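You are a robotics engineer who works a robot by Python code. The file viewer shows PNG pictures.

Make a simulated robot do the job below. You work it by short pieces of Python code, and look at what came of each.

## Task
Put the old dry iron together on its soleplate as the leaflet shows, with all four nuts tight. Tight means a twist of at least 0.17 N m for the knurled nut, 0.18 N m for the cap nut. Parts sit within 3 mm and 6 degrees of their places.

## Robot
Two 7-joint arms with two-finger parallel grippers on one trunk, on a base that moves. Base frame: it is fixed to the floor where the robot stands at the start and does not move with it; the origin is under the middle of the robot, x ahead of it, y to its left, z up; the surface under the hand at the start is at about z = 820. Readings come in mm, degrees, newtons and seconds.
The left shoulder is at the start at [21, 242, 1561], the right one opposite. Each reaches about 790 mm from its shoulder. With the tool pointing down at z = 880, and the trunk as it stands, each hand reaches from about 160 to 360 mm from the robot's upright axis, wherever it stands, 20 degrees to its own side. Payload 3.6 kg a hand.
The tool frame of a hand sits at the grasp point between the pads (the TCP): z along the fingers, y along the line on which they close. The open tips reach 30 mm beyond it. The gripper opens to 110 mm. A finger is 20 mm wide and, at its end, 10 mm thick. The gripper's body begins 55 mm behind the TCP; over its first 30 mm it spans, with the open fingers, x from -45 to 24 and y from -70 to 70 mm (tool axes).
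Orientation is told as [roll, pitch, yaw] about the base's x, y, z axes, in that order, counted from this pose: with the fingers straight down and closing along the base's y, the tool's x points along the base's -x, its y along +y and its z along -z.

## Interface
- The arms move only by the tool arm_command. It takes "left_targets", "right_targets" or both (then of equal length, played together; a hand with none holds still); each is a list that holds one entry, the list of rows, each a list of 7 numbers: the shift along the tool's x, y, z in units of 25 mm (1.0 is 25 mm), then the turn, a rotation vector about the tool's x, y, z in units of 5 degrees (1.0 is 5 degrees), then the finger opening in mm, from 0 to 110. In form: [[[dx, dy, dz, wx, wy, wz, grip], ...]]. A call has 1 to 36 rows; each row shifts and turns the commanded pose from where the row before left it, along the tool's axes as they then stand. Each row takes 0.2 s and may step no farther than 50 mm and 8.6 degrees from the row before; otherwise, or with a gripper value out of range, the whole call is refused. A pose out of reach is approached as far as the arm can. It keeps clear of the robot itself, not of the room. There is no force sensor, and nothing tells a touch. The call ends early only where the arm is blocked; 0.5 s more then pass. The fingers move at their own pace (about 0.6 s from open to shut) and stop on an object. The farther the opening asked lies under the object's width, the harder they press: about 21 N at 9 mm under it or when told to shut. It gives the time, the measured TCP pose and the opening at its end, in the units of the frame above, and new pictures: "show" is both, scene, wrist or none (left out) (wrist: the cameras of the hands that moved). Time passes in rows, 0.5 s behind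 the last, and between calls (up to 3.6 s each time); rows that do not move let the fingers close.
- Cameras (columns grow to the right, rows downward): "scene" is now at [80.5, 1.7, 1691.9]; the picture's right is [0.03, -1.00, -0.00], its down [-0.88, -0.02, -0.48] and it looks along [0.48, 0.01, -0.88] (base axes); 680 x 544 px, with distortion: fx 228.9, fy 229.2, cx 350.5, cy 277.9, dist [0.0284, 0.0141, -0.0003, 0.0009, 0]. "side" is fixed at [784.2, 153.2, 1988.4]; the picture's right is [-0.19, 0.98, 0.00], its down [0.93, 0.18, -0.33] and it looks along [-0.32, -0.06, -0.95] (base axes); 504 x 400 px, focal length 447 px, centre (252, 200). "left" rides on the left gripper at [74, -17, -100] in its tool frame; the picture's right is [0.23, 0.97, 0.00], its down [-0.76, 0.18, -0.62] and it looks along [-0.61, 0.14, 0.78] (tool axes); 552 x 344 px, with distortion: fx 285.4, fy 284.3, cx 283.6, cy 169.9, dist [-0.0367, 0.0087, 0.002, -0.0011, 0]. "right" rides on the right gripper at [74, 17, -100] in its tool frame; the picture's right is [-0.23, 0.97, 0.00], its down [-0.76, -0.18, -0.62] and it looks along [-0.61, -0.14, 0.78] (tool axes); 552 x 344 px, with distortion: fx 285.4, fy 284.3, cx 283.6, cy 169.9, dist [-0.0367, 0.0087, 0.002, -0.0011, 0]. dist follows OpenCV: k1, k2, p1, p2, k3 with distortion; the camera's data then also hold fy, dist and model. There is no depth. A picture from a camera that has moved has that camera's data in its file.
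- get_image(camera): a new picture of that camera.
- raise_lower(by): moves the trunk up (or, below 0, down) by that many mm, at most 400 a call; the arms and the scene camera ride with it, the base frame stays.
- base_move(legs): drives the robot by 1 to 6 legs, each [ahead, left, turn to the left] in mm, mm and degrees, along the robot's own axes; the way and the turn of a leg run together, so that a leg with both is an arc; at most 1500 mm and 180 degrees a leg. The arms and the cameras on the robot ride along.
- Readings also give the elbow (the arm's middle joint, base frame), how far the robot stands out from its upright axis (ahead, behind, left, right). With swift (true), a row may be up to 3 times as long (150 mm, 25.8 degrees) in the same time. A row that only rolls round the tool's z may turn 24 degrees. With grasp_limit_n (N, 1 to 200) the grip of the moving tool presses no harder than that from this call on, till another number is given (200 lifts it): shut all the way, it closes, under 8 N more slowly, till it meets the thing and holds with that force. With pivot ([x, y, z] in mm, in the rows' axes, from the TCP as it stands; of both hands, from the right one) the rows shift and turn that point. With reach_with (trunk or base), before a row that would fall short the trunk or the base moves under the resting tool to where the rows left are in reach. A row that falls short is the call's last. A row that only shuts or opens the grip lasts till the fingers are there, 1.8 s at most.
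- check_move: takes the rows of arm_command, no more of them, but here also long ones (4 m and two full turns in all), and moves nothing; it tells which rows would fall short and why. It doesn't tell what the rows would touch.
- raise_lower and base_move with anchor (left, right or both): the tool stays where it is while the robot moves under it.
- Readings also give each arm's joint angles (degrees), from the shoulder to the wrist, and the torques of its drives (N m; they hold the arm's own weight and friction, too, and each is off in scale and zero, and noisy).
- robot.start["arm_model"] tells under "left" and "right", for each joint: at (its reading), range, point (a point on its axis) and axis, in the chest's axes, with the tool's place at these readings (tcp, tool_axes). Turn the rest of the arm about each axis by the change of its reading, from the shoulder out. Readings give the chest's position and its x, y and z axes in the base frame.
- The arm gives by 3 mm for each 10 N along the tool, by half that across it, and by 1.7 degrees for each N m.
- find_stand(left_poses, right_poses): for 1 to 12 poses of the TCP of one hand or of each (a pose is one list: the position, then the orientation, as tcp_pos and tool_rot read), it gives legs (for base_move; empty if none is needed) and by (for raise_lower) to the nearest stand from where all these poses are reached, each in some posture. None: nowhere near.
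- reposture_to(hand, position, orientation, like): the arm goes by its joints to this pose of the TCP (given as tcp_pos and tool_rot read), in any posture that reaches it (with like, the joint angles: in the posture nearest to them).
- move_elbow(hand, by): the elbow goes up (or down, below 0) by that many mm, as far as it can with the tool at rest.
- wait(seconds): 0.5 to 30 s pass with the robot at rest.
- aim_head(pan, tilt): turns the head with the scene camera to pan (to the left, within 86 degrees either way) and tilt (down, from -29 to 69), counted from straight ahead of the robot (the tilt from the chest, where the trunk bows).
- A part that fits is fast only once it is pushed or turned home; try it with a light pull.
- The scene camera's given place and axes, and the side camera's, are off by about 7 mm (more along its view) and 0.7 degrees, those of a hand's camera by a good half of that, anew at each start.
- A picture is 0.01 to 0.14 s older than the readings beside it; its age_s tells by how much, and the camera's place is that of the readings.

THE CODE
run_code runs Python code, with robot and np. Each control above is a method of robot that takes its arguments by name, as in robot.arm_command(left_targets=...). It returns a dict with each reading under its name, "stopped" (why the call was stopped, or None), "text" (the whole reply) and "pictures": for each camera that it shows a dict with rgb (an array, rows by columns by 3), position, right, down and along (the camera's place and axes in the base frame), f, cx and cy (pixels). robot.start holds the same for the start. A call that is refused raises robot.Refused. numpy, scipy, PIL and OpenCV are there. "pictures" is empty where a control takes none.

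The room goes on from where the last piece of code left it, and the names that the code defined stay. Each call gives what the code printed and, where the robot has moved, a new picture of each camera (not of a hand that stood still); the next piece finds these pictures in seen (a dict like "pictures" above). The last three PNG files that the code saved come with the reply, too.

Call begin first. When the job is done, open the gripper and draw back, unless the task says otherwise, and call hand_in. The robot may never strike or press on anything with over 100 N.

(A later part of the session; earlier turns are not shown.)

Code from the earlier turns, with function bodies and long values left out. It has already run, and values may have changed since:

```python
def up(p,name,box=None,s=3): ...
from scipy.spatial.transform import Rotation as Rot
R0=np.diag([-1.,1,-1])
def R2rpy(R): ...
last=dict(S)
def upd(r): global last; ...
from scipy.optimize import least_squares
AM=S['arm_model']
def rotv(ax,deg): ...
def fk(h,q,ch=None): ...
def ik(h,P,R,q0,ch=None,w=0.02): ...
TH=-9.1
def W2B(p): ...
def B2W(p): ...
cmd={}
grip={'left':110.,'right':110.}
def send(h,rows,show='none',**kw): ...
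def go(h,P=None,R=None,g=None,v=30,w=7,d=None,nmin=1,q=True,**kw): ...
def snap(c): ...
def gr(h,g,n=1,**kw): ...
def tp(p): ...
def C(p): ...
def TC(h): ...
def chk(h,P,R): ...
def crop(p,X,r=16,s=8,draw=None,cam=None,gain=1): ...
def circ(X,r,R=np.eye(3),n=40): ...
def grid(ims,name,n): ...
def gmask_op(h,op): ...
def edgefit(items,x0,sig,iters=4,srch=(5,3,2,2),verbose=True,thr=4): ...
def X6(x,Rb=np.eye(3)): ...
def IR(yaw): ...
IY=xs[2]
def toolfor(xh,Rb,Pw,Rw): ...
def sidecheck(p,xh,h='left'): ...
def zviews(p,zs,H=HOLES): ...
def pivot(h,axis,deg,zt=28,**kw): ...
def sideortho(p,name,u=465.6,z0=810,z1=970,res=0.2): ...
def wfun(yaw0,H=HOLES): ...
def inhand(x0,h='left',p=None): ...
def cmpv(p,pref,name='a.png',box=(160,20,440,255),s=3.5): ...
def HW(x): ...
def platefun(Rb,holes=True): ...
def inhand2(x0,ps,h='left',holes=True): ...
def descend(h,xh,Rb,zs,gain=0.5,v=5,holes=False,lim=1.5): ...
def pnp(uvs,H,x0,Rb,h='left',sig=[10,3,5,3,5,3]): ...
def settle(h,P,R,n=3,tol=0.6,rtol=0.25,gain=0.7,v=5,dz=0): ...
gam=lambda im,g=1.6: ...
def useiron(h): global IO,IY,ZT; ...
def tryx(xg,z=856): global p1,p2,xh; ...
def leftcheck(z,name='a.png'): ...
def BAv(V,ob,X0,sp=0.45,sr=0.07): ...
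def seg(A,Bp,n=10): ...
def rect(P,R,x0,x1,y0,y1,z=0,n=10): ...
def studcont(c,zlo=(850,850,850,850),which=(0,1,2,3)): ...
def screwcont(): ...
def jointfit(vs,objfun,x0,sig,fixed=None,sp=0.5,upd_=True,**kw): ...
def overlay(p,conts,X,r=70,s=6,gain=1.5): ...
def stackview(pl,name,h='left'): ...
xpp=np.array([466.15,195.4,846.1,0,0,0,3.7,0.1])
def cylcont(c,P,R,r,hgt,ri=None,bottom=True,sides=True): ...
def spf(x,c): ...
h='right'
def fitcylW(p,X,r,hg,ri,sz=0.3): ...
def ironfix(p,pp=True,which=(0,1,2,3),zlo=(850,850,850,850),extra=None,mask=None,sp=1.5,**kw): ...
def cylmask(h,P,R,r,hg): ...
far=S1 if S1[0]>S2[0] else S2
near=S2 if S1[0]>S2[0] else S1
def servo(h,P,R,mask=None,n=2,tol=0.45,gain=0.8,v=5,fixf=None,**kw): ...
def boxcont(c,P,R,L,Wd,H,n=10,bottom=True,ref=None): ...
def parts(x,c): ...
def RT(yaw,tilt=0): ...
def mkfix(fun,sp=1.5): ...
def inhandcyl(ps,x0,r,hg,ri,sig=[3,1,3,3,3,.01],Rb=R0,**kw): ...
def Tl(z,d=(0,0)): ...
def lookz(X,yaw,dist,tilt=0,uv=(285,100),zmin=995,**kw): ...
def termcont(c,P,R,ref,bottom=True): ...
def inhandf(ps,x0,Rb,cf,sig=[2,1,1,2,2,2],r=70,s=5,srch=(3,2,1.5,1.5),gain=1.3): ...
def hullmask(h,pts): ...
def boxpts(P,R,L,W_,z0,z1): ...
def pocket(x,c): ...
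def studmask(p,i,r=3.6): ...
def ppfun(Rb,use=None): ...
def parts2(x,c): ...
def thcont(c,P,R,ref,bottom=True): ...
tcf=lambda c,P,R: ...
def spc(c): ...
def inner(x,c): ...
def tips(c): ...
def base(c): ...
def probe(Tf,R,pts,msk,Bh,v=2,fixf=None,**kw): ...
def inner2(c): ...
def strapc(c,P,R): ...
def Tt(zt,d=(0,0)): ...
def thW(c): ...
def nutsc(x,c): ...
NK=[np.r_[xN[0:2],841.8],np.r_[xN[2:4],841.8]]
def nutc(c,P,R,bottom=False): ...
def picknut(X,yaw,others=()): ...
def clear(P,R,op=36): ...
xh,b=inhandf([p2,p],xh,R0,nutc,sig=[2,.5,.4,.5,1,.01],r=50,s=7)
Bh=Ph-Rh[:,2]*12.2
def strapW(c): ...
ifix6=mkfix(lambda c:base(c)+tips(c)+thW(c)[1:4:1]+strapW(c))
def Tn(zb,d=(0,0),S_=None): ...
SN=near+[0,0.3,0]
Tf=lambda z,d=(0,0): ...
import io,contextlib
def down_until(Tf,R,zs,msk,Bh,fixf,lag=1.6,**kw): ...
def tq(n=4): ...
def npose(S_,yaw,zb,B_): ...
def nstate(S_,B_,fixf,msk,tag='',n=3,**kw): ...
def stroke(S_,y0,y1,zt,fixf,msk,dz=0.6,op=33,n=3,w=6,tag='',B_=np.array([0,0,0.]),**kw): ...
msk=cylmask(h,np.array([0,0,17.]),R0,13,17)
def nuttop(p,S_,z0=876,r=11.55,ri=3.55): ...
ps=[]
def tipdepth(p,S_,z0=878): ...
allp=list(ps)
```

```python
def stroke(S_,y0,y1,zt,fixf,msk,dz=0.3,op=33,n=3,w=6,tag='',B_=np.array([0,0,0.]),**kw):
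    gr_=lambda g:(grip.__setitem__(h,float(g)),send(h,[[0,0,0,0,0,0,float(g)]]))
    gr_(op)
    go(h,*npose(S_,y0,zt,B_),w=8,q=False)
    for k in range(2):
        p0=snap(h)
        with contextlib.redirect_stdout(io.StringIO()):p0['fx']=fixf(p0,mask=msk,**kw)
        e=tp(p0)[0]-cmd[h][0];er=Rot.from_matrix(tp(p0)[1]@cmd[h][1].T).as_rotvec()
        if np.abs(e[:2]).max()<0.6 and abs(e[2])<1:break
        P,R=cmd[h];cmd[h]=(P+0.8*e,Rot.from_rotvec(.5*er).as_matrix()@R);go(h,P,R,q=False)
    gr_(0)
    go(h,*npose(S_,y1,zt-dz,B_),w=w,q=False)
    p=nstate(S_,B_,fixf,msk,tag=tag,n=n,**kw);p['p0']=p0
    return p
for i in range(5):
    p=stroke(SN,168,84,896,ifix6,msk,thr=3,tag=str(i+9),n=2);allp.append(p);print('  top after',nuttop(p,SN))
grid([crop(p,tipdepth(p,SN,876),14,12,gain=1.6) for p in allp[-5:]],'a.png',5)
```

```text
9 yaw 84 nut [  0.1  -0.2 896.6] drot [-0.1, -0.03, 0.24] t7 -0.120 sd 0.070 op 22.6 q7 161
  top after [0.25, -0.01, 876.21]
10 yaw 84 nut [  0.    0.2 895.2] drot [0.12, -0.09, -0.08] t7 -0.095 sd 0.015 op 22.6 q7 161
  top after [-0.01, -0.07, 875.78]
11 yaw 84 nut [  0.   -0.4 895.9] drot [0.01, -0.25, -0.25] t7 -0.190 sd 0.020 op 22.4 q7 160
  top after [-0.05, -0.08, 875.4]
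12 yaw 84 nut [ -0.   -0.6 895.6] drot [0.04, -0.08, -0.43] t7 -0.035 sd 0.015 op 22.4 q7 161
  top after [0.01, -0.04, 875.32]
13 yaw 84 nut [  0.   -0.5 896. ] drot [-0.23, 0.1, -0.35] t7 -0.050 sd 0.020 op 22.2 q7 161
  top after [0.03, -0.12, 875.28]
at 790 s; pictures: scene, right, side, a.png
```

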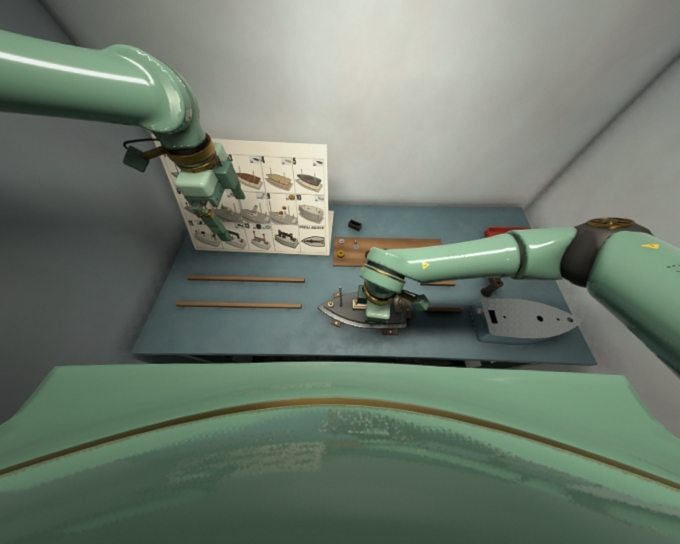

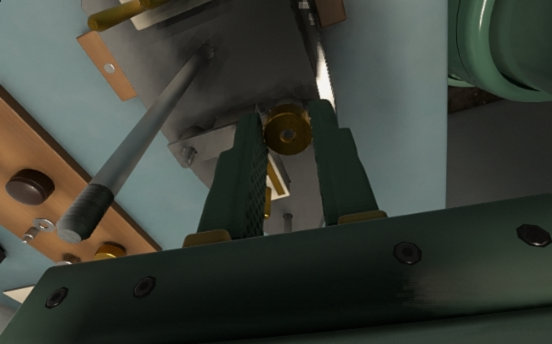

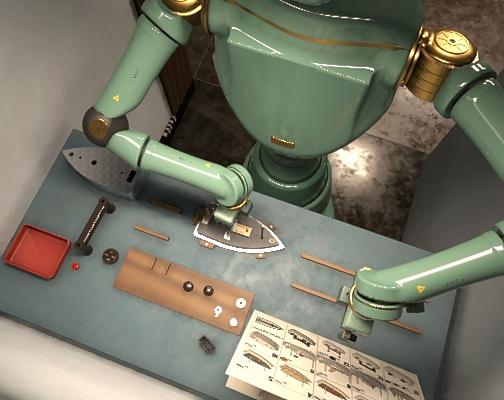

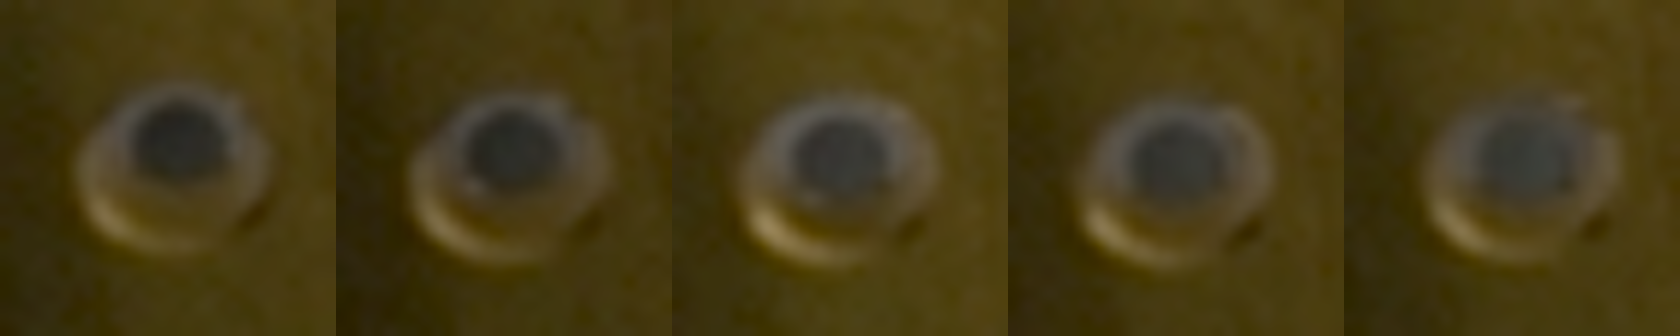

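```python
for i in range(4):
    p=stroke(SN,168,84,895.5,ifix6,msk,thr=3,tag=str(i+14),n=4);allp.append(p);print('  top after',nuttop(p,SN,875))
grid([crop(p,tipdepth(p,SN,875),14,12,gain=1.6) for p in allp[-5:]],'a.png',5)
```

```text
14 yaw 84 nut [  0.1  -0.  895.5] drot [-0.26, 0.14, -0.49] t7 -0.058 sd 0.023 op 23.0 q7 161
  top after [0.1, -0.02, 875.22]
15 yaw 84 nut [ -0.   -0.4 895.4] drot [-0.32, -0.02, -0.14] t7 -0.075 sd 0.055 op 22.1 q7 161
  top after [0.13, -0.08, 875.25]
16 yaw 84 nut [ -0.1  -0.1 895.6] drot [-0.09, -0.2, 0.11] t7 -0.013 sd 0.053 op 21.9 q7 160
  top after [0.15, -0.02, 875.23]
17 yaw 84 nut [  0.  -0. 896.] drot [-0.22, 0.03, 0.19] t7 0.010 sd 0.019 op 22.6 q7 160
  top after [0.17, -0.04, 875.11]
at 829 s; pictures: scene, side, a.png
```

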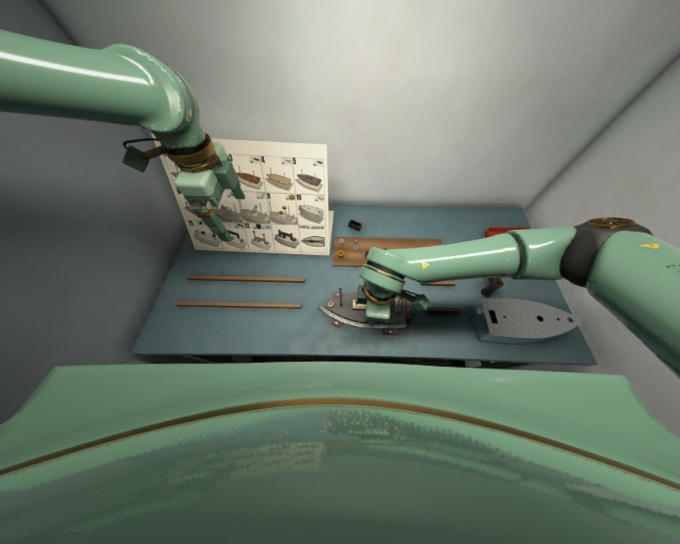

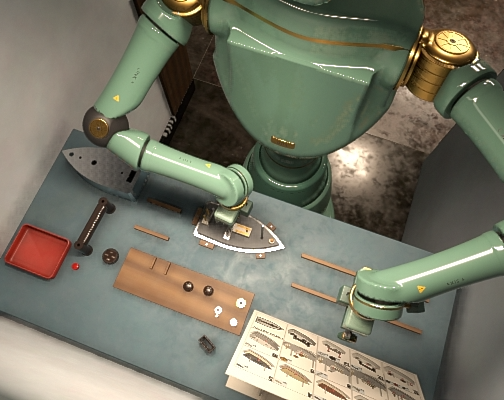

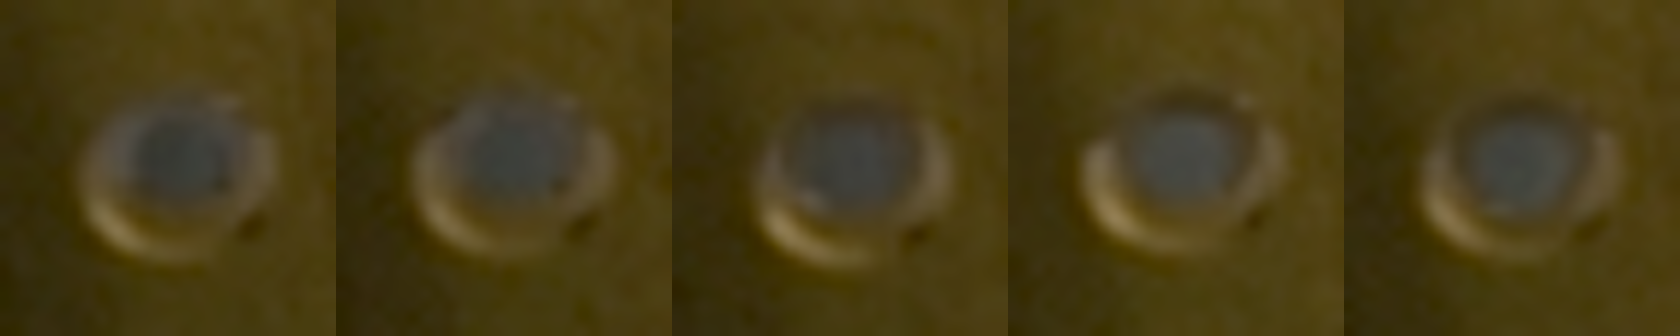

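```python
def diag(S_,y0,steps,zt,fixf,msk,step=5,op=33,X=np.array([0,0,20.]),r=36,s=6,**kw):
    gr(h,op);go(h,*npose(S_,y0,zt,np.zeros(3)),w=8,q=False)
    for k in range(2):
        p0=snap(h)
        with contextlib.redirect_stdout(io.StringIO()):p0['fx']=fixf(p0,mask=msk,**kw)
        e=tp(p0)[0]-cmd[h][0]
        if np.abs(e[:2]).max()<0.6 and abs(e[2])<1:break
        P,R=cmd[h];cmd[h]=(P+0.8*e,R);go(h,P,R,q=False)
    gr(h,0);ps=[snap(h)];t=[last[h+'_joint torques'][6]];ys=[]
    for i in range(steps):
        go(h,*npose(S_,y0-step*(i+1),zt,np.zeros(3)),q=False);t.append(last[h+'_joint torques'][6]);ps.append(snap(h))
        ys.append(round(float(np.degrees(Rot.from_matrix(tp(ps[-1])[1]@cmd[h][1].T).as_rotvec())[2]),2))
    print('t7',t,'mean',np.mean(t[2:]).round(3));print('yaw lag',ys)
    return ps
ps=diag(SN,135,9,895.5,ifix6,msk,thr=3)
grid([crop(p,[0,0,22],36,5,cam=TC(h),gain=1.8) for p in ps],'a.png',5)
```

```text
opening 32.7
opening 22.5
t7 [-0.17, 0.06, 0.12, 0.14, 0.1, 0.03, 0.02, -0.01, 0.15, 0.07] mean 0.078
yaw lag [0.01, 0.33, 0.71, 0.51, 0.23, -0.08, 0.18, 0.62, 0.35]
at 837 s; pictures: scene, right, side, a.png
```

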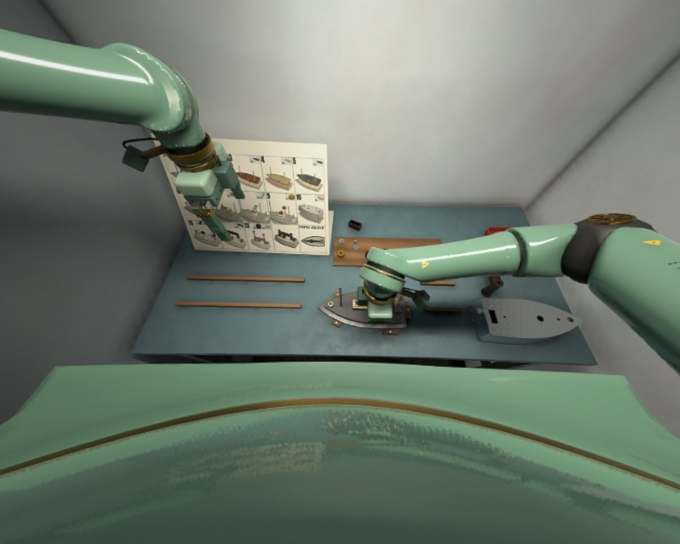

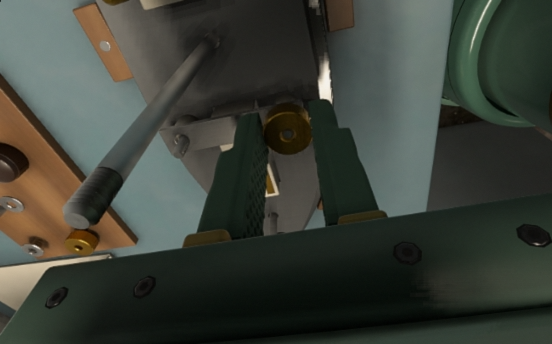

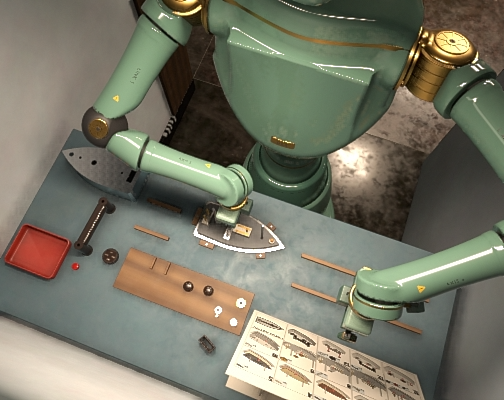

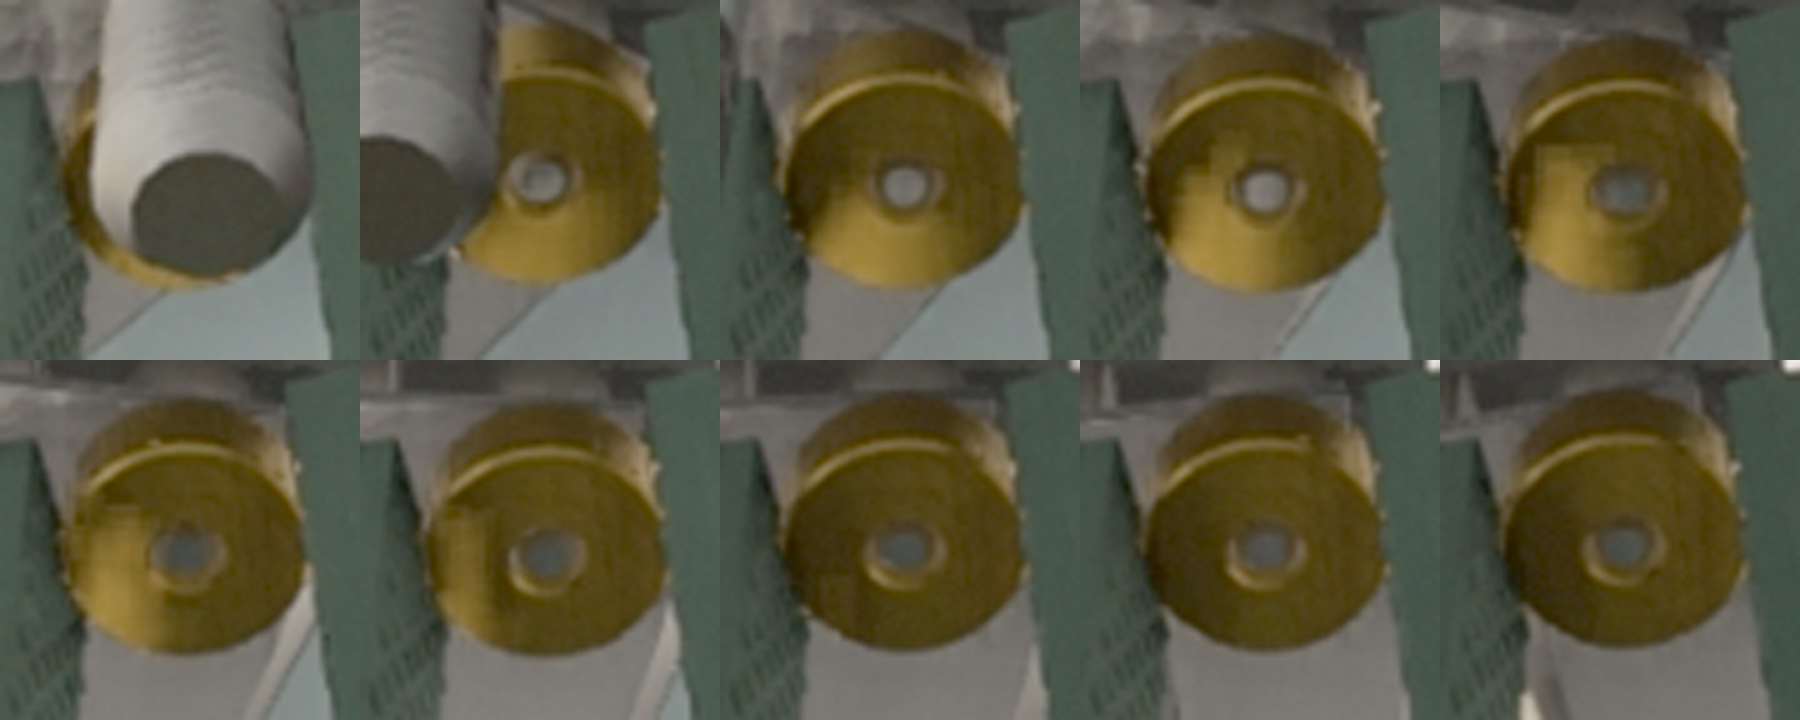

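```python
def diag(S_,y0,steps,zt,fixf,msk,step=5,op=33,close=0,**kw):
    grip[h]=float(op);send(h,[[0,0,0,0,0,0,float(op)]]);go(h,*npose(S_,y0,zt,np.zeros(3)),w=8,q=False)
    for k in range(2):
        p0=snap(h)
        with contextlib.redirect_stdout(io.StringIO()):p0['fx']=fixf(p0,mask=msk,**kw)
        e=tp(p0)[0]-cmd[h][0]
        if np.abs(e[:2]).max()<0.6 and abs(e[2])<1:break
        P,R=cmd[h];cmd[h]=(P+0.8*e,R);go(h,P,R,q=False)
    grip[h]=float(close);send(h,[[0,0,0,0,0,0,float(close)]]);ps=[snap(h)];t=[last[h+'_joint torques'][6]];ys=[];ops=[last[h+'_opening']]
    for i in range(steps):
        go(h,*npose(S_,y0-step*(i+1),zt,np.zeros(3)),q=False);t.append(last[h+'_joint torques'][6]);ps.append(snap(h));ops.append(last[h+'_opening'])
        ys.append(round(float(np.degrees(Rot.from_matrix(tp(ps[-1])[1]@cmd[h][1].T).as_rotvec())[2]),2))
    print('t7',t,'mean',np.mean(t[2:]).round(3));print('  yaw lag mean',np.mean(ys[1:]).round(2),'op',ops)
    return ps
ps=diag(SN,160,15,895.5,ifix6,msk,close=33,thr=3)
ps=diag(SN,160,15,895.5,ifix6,msk,thr=3)
ps=diag(SN,160,15,895.5,ifix6,msk,thr=3)
grid([crop(p,[0,0,22],36,5,cam=TC(h),gain=1.8) for p in ps[:3]+ps[7:14]],'a.png',5)
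```

```text
t7 [0.01, 0.0, -0.08, -0.01, -0.02, -0.08, -0.04, -0.03, -0.16, -0.02, -0.04, -0.08, 0.0, 0.0, -0.06, -0.08] mean -0.05
  yaw lag mean 0.01 op [33.5, 33.5, 33.5, 33.5, 33.5, 33.5, 33.5, 33.5, 33.5, 33.5, 33.5, 33.5, 33.5, 33.5, 33.5, 33.5]
t7 [0.02, 0.12, 0.12, 0.17, 0.02, 0.0, 0.0, 0.13, 0.16, 0.16, 0.06, 0.09, 0.0, 0.11, 0.08, 0.06] mean 0.083
  yaw lag mean 0.34 op [22.5, 22.5, 22.2, 22.6, 22.6, 22.4, 22.4, 22.3, 22.4, 22.7, 22.8, 22.4, 22.3, 22.3, 22.4, 22.8]
t7 [-0.06, 0.16, 0.11, 0.13, 0.01, -0.01, 0.06, 0.19, 0.08, 0.16, 0.05, 0.0, 0.04, 0.14, 0.18, 0.1] mean 0.089
  yaw lag mean 0.28 op [22.2, 22.2, 22.3, 22.4, 22.5, 22.6, 22.5, 22.5, 22.6, 22.6, 22.7, 22.6, 22.4, 22.2, 22.5, 22.5]
at 872 s; pictures: scene, right, side, a.png
```

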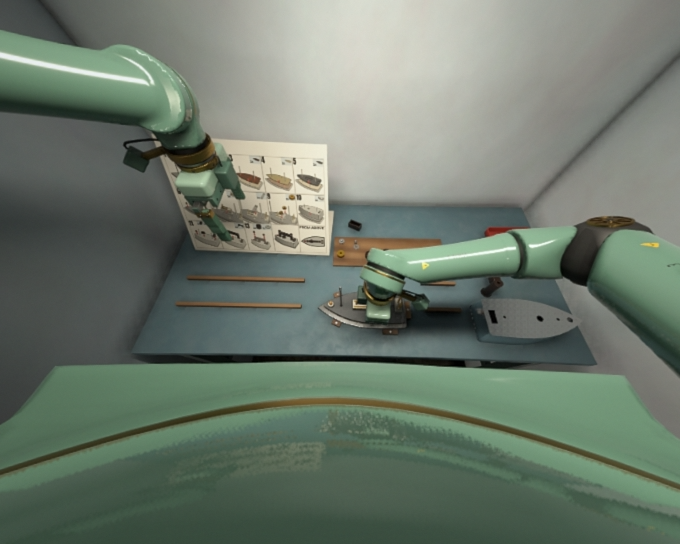

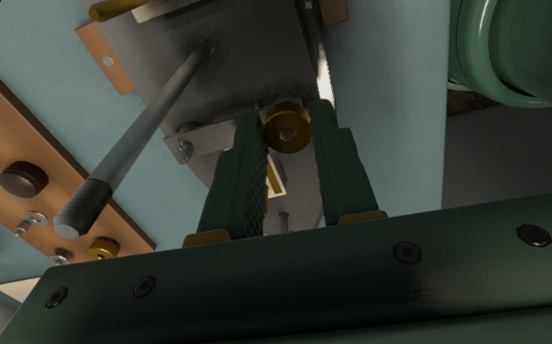

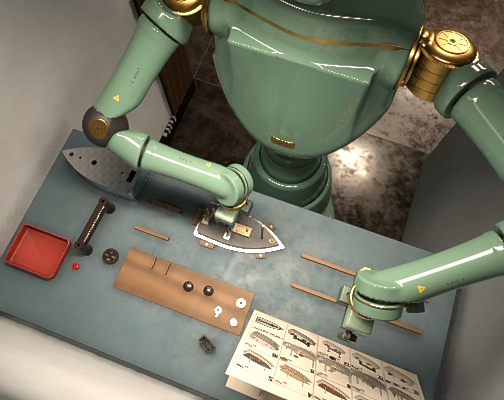

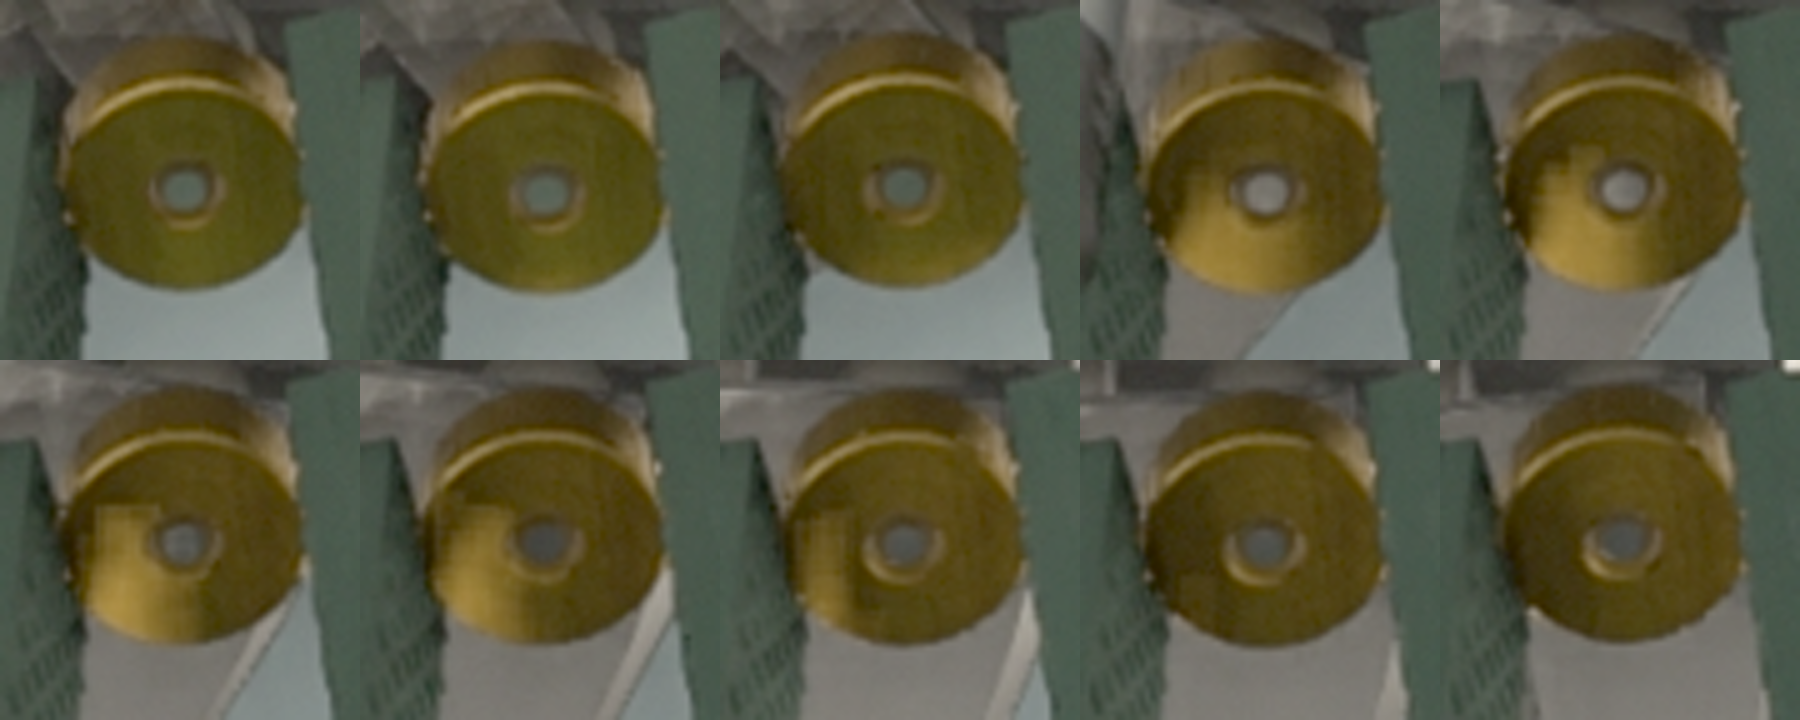

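```python
def peaktest(S_,y0,ys,zt,fixf,msk,op=33,reps=2,**kw):
    out=[]
    for k in range(reps):
        with contextlib.redirect_stdout(io.StringIO()):diag(S_,y0,0,zt,fixf,msk,op=op,**kw)
        for y in ys:
            go(h,*npose(S_,y,zt,np.zeros(3)),q=False,w=8);a=[(last['time'] if 'time' in last else 0,last[h+'_joint torques'][6])]
            for j in range(3):
                upd(robot.wait(seconds=0.5));a.append((last['time'] if 'time' in last else 0,last[h+'_joint torques'][6]))
            a=np.array(a);a[:,0]-=a[0,0];out.append(a)
    out=np.array(out);print('dt',out[:,:,0].mean(0).round(2).tolist(),'t7',out[:,:,1].mean(0).round(3).tolist(),'first',out[:,0,1].tolist())
print([k for k in last if 'left' not in k and 'right' not in k])
peaktest(SN,165,[150,120,90],895.5,ifix6,msk,reps=3,thr=3)
```

```text
['stopped', 'text', 't', 'robot x, y, heading', 'stands out', 'chest position', 'chest axes', 'head pan, tilt', 'pictures']
dt [0.0, 0.0, 0.0, 0.0] t7 [0.141, 0.081, 0.074, 0.031] first [0.08, 0.1, 0.12, 0.14, 0.21, 0.16, 0.14, 0.15, 0.17]
at 907 s; pictures: scene, right, side
```

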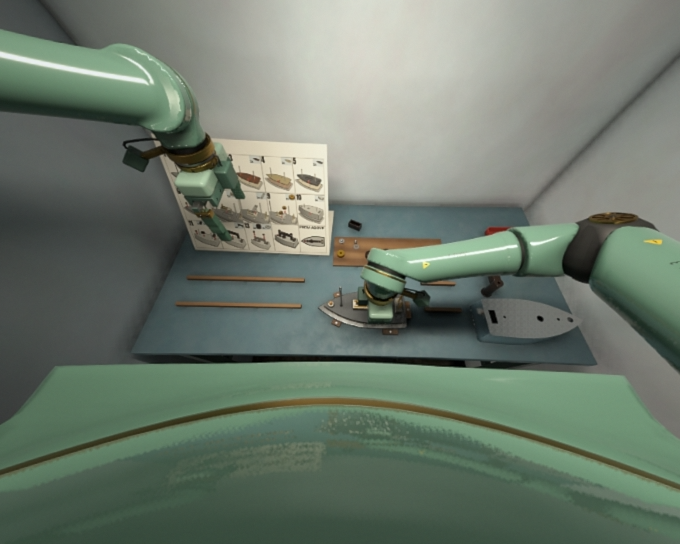

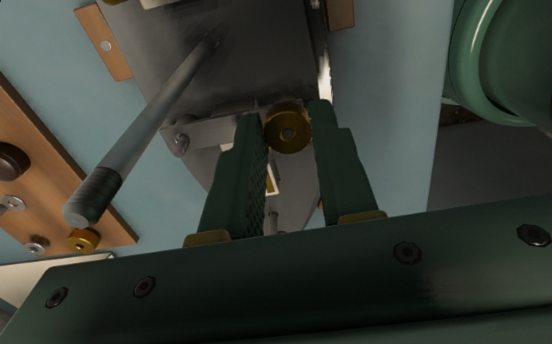

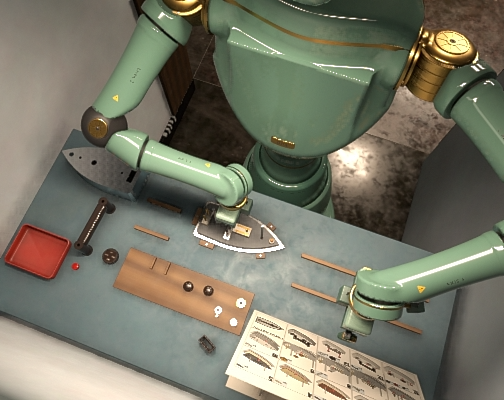

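```python
gr(h,36);go(h,d=[0,0,30],v=8,q=False);go(h,near+[0,0,1020],RT(120),v=20)
print(last["right joints allow a turn about the tool's z of"],last['chest position'],last['chest axes'])
am=robot.start['arm_model']['right'];print(np.round(am['point']),np.round(am['axis'],2),am['at'])
```

```text
opening 36.4
right [ 438.4  111.5 1019.9] [  0.    0.1 120.2] op 36.4 err [ 0.7 -0.4 -0.1] [-0.1 -0.1  0.2] elb [ 461.1 -174.  1259.6] q [  85   26 -101  124 -135   99  130]
[60.0, -320.0] [179.7, 150.6, 1309.0] [[0.9854, -0.1591, -0.0607], [0.1593, 0.9872, -0.0002], [0.06, -0.0095, 0.9982]]
[[  20. -174.    0.]
 [  20. -242.    0.]
 [  92. -289.  -36.]
 [ 270. -375. -133.]
 [ 321. -313. -186.]
 [ 383. -149. -274.]
 [ 383. -149. -329.]] [[ 0.  -1.   0. ]
 [-0.5  0.  -0.9]
 [ 0.8 -0.5 -0.4]
 [ 0.6  0.2  0.8]
 [ 0.3  0.8 -0.5]
 [-0.7  0.6 -0.5]
 [ 0.  -0.  -1. ]] [63.5, 30.34, -105.3, 90.35, -136.66, 74.43, -131.32]
at 910 s; pictures: scene, right, side
```

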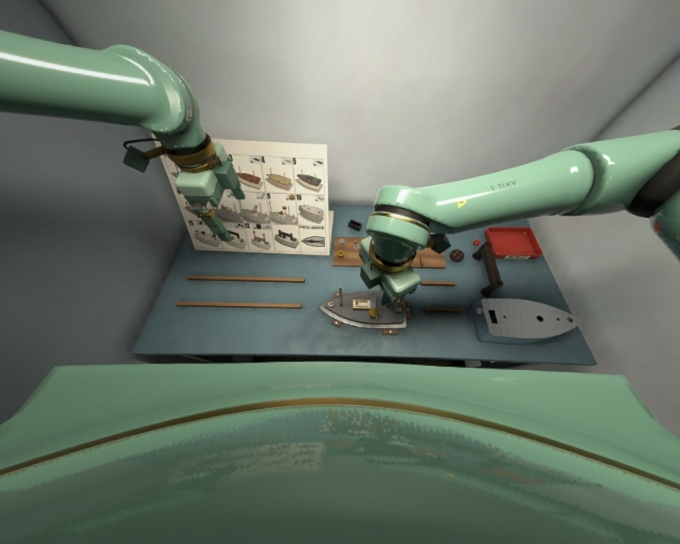

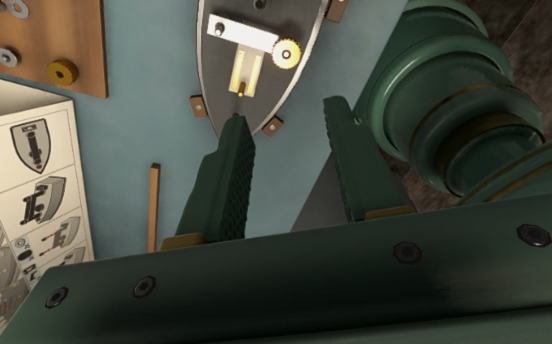

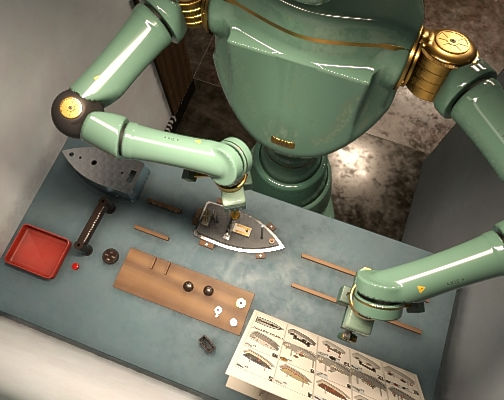

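```python
q0=np.array(last['right_joint angles'])
def toB(P,R):return W2B(P),rotv([0,0,1],TH)@R
P,R=toB(far+[0,0,895],RT(85))
q,e=ik(h,P,R,q0);print(q.round(),e,B2W(fk(h,q)[2][3]))
for q2 in (20,10,0,-10,-18):
    qq=q.copy()
    rg=np.array(AM[h]['range'])
    def f(x):
        p,Rr,_=fk(h,x);return np.r_[p-P,Rot.from_matrix(Rr@R.T).as_rotvec()*300,(x[1]-q2)*2]
    s=least_squares(f,qq);q=s.x;print(q2,q.round(),round(s.cost,2),B2W(fk(h,q)[2][3]).round())
for q2 in (30,40,50,60):
    if q2==30:q=ik(h,P,R,q0)[0]
    def f(x):
        p,Rr,_=fk(h,x);return np.r_[p-P,Rot.from_matrix(Rr@R.T).as_rotvec()*300,(x[1]-q2)*2]
    s=least_squares(f,q);q=s.x;print(q2,q.round(),round(s.cost,2),B2W(fk(h,q)[2][3]).round())
```

```text
[  67.   23. -100.  101. -145.   90.  152.] 0.0036981366541468615 [ 437.3 -159.6 1169.4]
20 [  77.   20. -113.  101. -134.   78.  161.] 0.0 [ 460. -146. 1212.]
10 [  93.   10. -134.  101. -116.   55.  175.] 0.0 [ 483.  -98. 1284.]
0 [ 101.    0. -146.  101. -102.   39.  182.] 0.0 [ 485.  -49. 1326.]
-10 [ 107.  -10. -156.  101.  -87.   25.  185.] 0.0 [ 476.    1. 1352.]
-18 [ 110.  -18. -163.  101.  -69.   14.  178.] 0.0 [ 463.   40. 1364.]
30 [  59.   25.  -90.  102. -154.   99.  144.] 71.32 [ 416. -168. 1139.]
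40 [  59.   26.  -90.  103. -154.   98.  144.] 459.44 [ 413. -176. 1140.]
50 [  58.   28.  -90.  104. -154.   97.  145.] 1185.03 [ 410. -184. 1142.]
60 [  58.   29.  -90.  106. -153.   95.  145.] 2247.96 [ 407. -192. 1144.]
at 910 s; pictures: none, as the robot has not moved
```

```python
go(h,[600,190,1010],RT(180),v=25,w=8,q=False)
xh,p2=picknut(NK[1],180)
```

```text
right [640.5 202.3 933.4] [   0.1    0.3 -179.9] op 36.4 err [-0.4 -1.7  0.9] [-0.1 -0.3  0.1] elb [ 470.3   -6.9 1227.1] q [  80   -5 -108   50 -114   82   34]
fix [-0.91, 0.71, 0.0] tool-cmd [-1.48, 0.28, 1.53]
fix [-0.07, 1.23, 0.0] tool-cmd [0.86, 0.57, 0.78]
fix [-0.73, 0.96, 0.0] tool-cmd [0.98, -1.04, 1.16]
fix [-0.59, 0.91, 0.0] tool-cmd [-0.15, 0.32, -0.27]
in tool [ 0.1  0.3 20.4]
opening 22.5
right [640.8 202.8 922. ] [  0.1   0.2 180. ] op 22.5 err [-0.1 -1.2 -0.5] [-0.1 -0.2 -0. ] elb [ 468.1   -5.  1221.3] q [  79   -6 -108   47 -113   80   33]
edgefit [-0.73, 0.02, 20.54, 0.08, 0.72, 0.0] n 39 med 0.16 sd [0.25, 0.1, 0.41, 0.48, 0.69, 0.01]
at 919 s; pictures: scene, right, side, a.png
```

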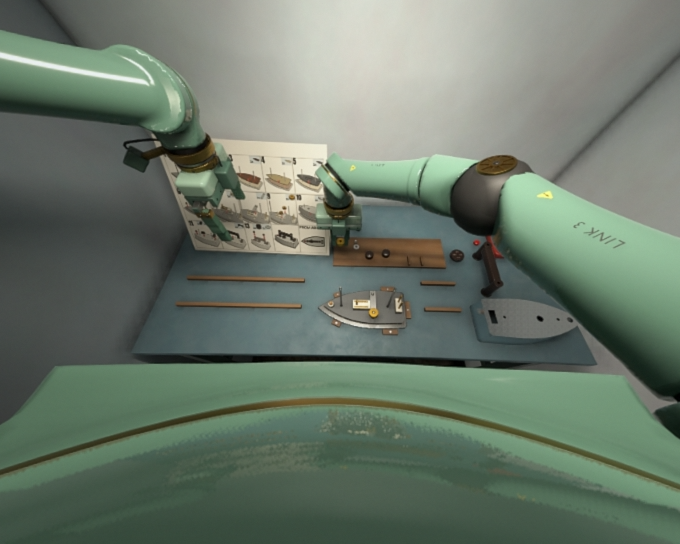

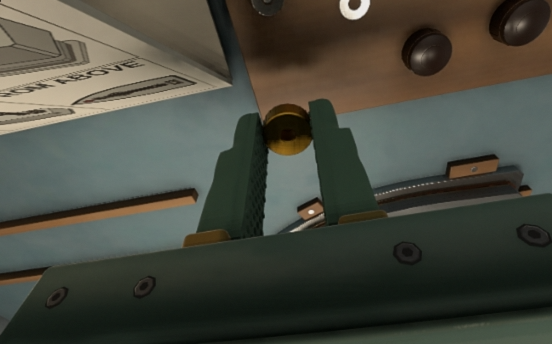

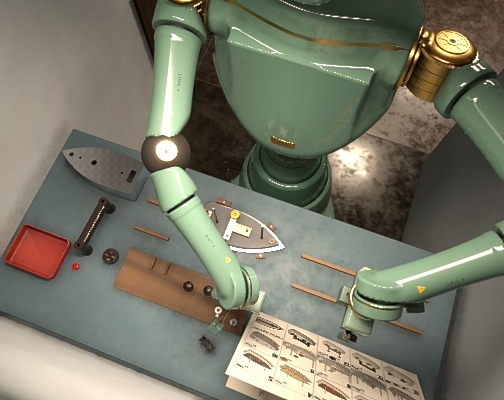

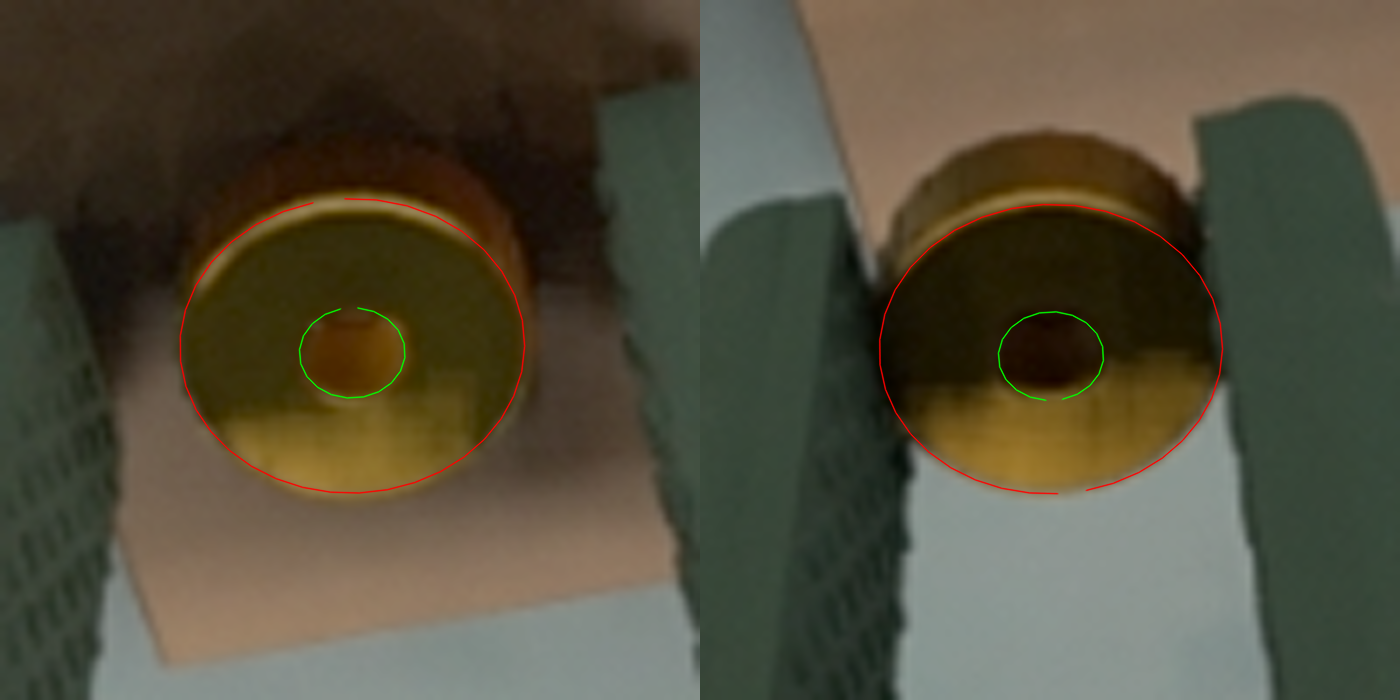

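```python
go(h,[630,190,1020],v=20,q=False)
R=RT(100)
go(h,far+[0,0,1020],R,v=20,w=6)
go(h,far+[0,0,935],R,v=12)
p=snap(h);xh,b=inhandf([p2,p],xh,R0,nutc,sig=[2,.5,.4,.5,1,.01],r=50,s=7)
Ph,Rh=X6(xh,R0);Bh=Ph-Rh[:,2]*12.2;msk=cylmask(h,Ph,Rh,12.5,12.5)
SF=far+[0,0.3,0]
def tipsF(c):return tips(c)[1:]
ifix7=mkfix(lambda c:studcont(c,(850,850,862,862),(0,1,3))+screwcont()+platefun(IR(IY),False)(xpp)+tipsF(c)+thW(c)[1:4:1]+strapW(c)[::2]+nutc(c,SN+[0,0,875.1],np.eye(3)))
Tf=lambda z,d=(0,0):Tn(z,d,SF)
p=servo(h,Tf(895),R,msk,n=2,v=8,fixf=ifix7,thr=3)
print(last["right joints allow a turn about the tool's z of"])
for y in (60,50,40,30):print(y,chk(h,Tf(895),RT(y))['text'][:200])
grid([overlay(p,p['fx'],far+[0,0,870],116,3,gain=1.8)[:696,:696],b[:696,:696]],'a.png',2)
```

```text
right [ 492.9  109.  1018.6] [-0.2  0.2 99.8] op 22.5 err [-0.8 -2.5 -1.4] [-0.2 -0.2 -0.2] elb [ 461.8 -173.1 1259.1] q [  85   25  -99  114 -132   98  140]
right [493.9 111.  935.1] [ -0.2   0.1 100. ] op 22.5 err [ 0.2 -0.5  0.1] [-0.1 -0.2  0. ] elb [ 450.  -164.6 1208.2] q [  75   24 -104  106 -139   90  141]
edgefit [-0.71, -0.07, 20.59, 0.23, 1.12, 0.0] n 80 med 0.23 sd [0.23, 0.09, 0.38, 0.48, 0.52, 0.01]
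fix [-0.59, 1.68, -0.98] tool-cmd [-0.17, 0.14, -1.83] [-0.13, -0.1, -0.01]
fix [-0.3, 1.32, -1.6] tool-cmd [0.22, 0.31, -0.55] [-0.06, -0.13, 0.08]
[50.0, -340.0]
60 every row is in reach
50 every row is in reach
40 right hand would fall short: row 8 (row 8: joint 5, 7 at its end (1 is at the shoulder); short by 1.0 mm and 6.0 degrees; another posture of the arm reaches the last pose; with reach_with the robot lo
30 right hand would fall short: row 8, 9 (row 8: joint 5, 7 at its end (1 is at the shoulder); short by 1.0 mm and 8.0 degrees; another posture of the arm reaches the last pose; with reach_with the robot
at 927 s; pictures: scene, right, side, a.png
```

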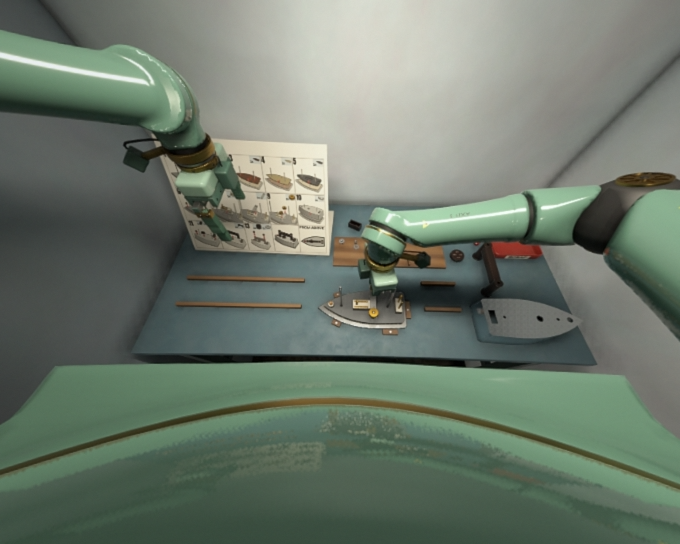

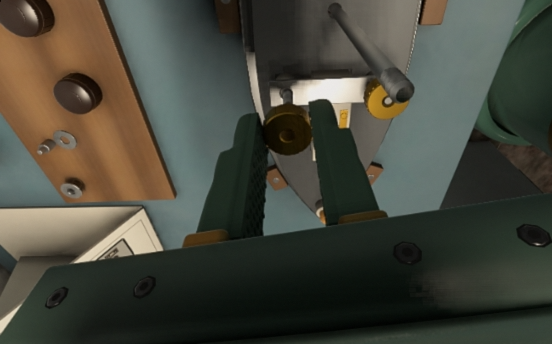

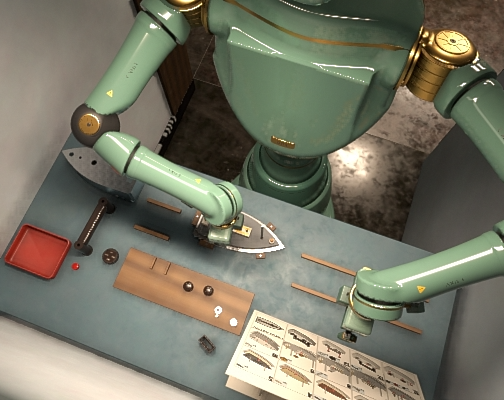

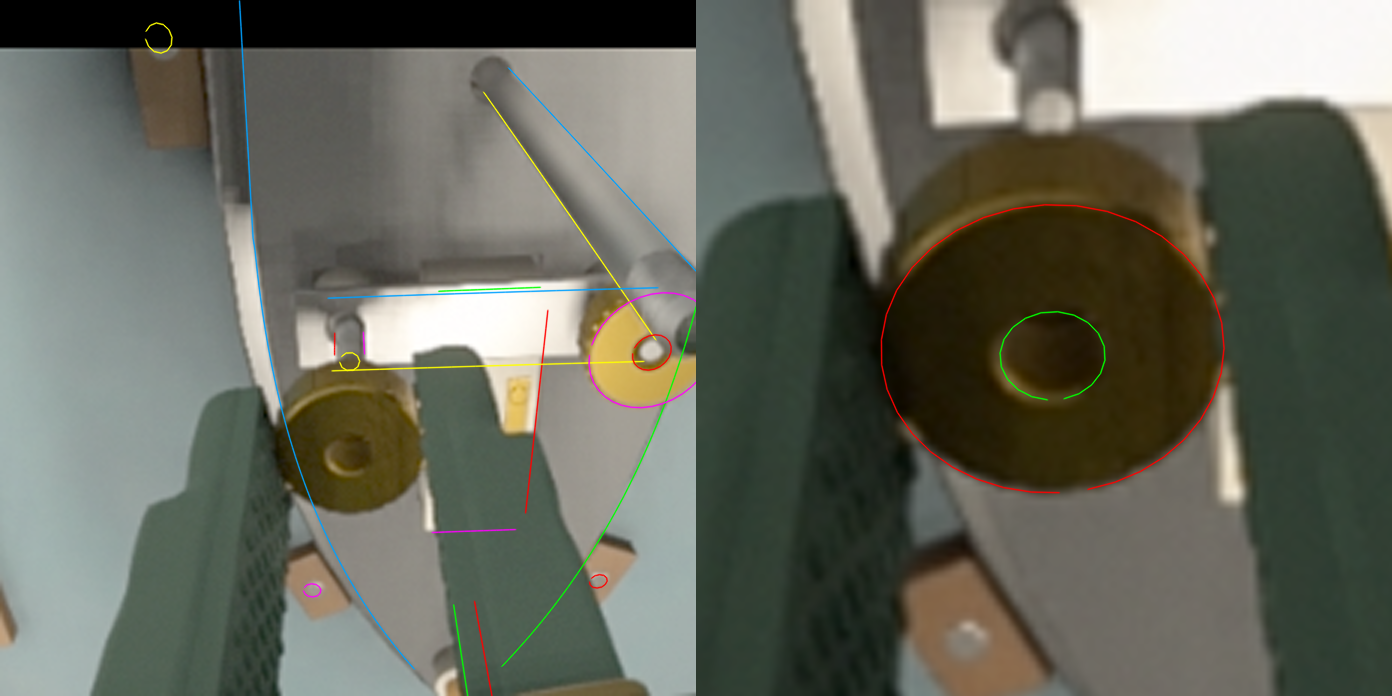

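```python
ifix7=mkfix(lambda c:studcont(c,(850,850,862,862),(0,1,3))+screwcont()+platefun(IR(IY),False)(xpp)+tipsF(c)+thW(c)[1:2]+nutc(c,SN+[0,0,875.1],np.eye(3)))
p=servo(h,Tf(878.5),R,msk,n=3,tol=.35,v=6,fixf=ifix7,thr=3)
p,zz=down_until(Tf,R,[875,872.5,870,868,866,864.3,862.5],msk,Bh,ifix7,lag=1.4,thr=3)
x2,b=inhandf([p],xh,R0,nutc,sig=[2,.5,2,.5,1,.01],r=50,s=7)
up(b,'a.png',None,1)
```

```text
fix [-0.66, 1.05, -1.94] tool-cmd [-0.26, 0.47, -0.59] [-0.02, -0.15, 0.03]
fix [-0.71, 1.1, -2.1] tool-cmd [-0.0, 0.57, -0.36] [-0.03, -0.13, 0.03]
fix [-0.33, 1.43, -1.77] tool-cmd [0.48, -0.34, 0.15] [-0.08, -0.15, 0.08]
cmd 875 (0, 0) -> [ -0.5  -0.5 875.2] raw [ -0.9  -2.2 875.6] rot [0.4 0.4 0. ]
    torq [13.36, -2.08, 5.58, 3.0, -0.2, -0.21, -0.01]
cmd 872.5 (0, 0) -> [ -1.   -0.4 874.5] raw [ -2.   -2.  876.4] rot [0.5 0.3 0. ]
    torq [12.74, -1.95, 5.33, 2.66, -0.2, -0.17, -0.06]
edgefit [-0.36, -0.13, 20.06, 0.37, 1.33, 0.0] n 39 med 0.36 sd [0.64, 0.15, 1.06, 0.51, 0.87, 0.01]
at 930 s; pictures: scene, right, side, a.png
```

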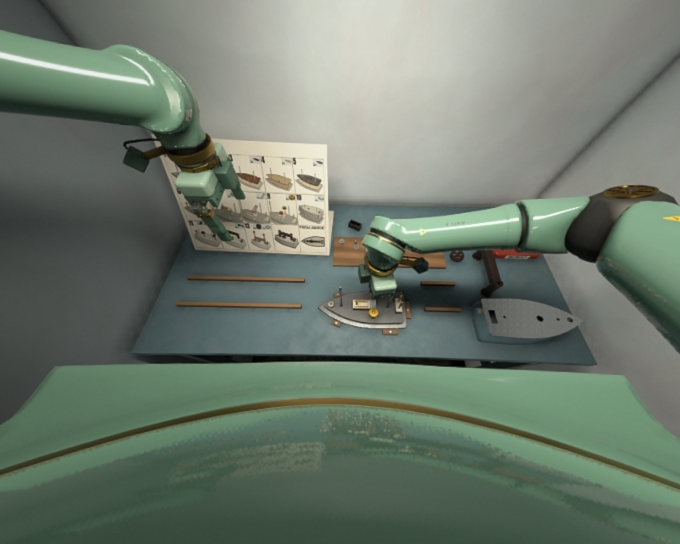

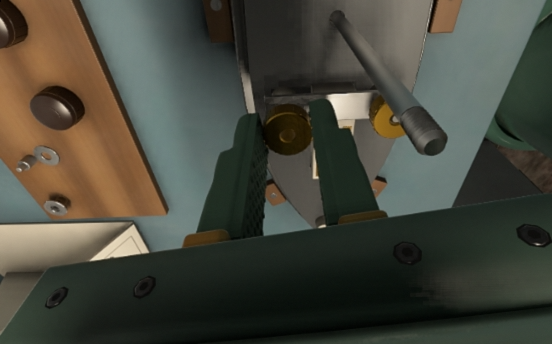

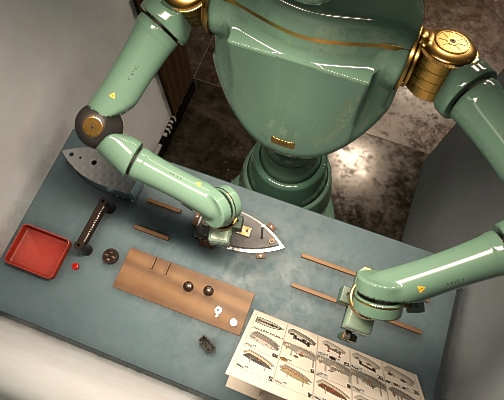

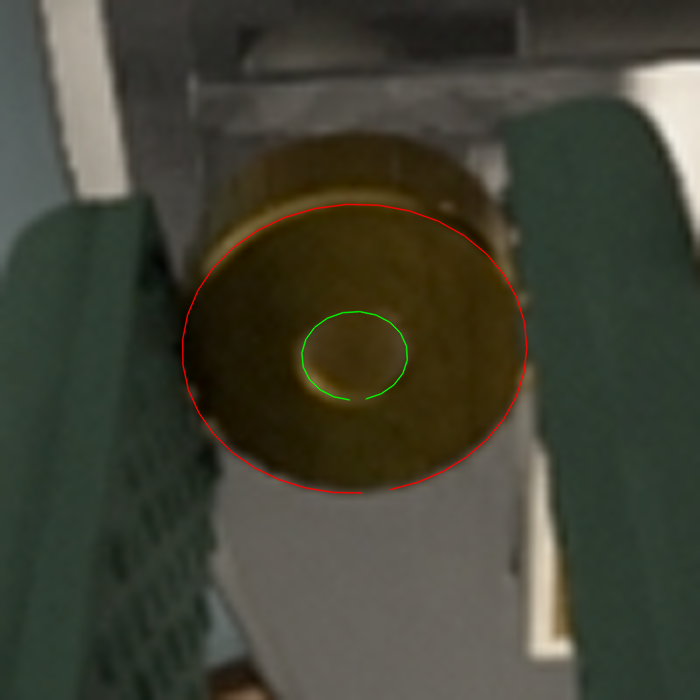

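```python
p=probe(Tf,R,[(875,(1.0,0.4)),(873,(1.0,0.4)),(871,(1.0,0.4))],msk,Bh,fixf=ifix7,thr=3)
```

```text
cmd 875 (1.0, 0.4) -> [ -0.5   0.7 875.4] raw [  0.4  -0.5 876.9] rot [0.4 0.5 0.1]
cmd 873 (1.0, 0.4) -> [ -0.1   0.8 873.9] raw [  0.4  -0.4 874.1] rot [0.5 0.5 0. ]
cmd 871 (1.0, 0.4) -> [ -0.3   1.6 871.4] raw [  0.9   0.2 872.4] rot [0.5 0.5 0. ]
at 932 s; pictures: scene, right, side
```

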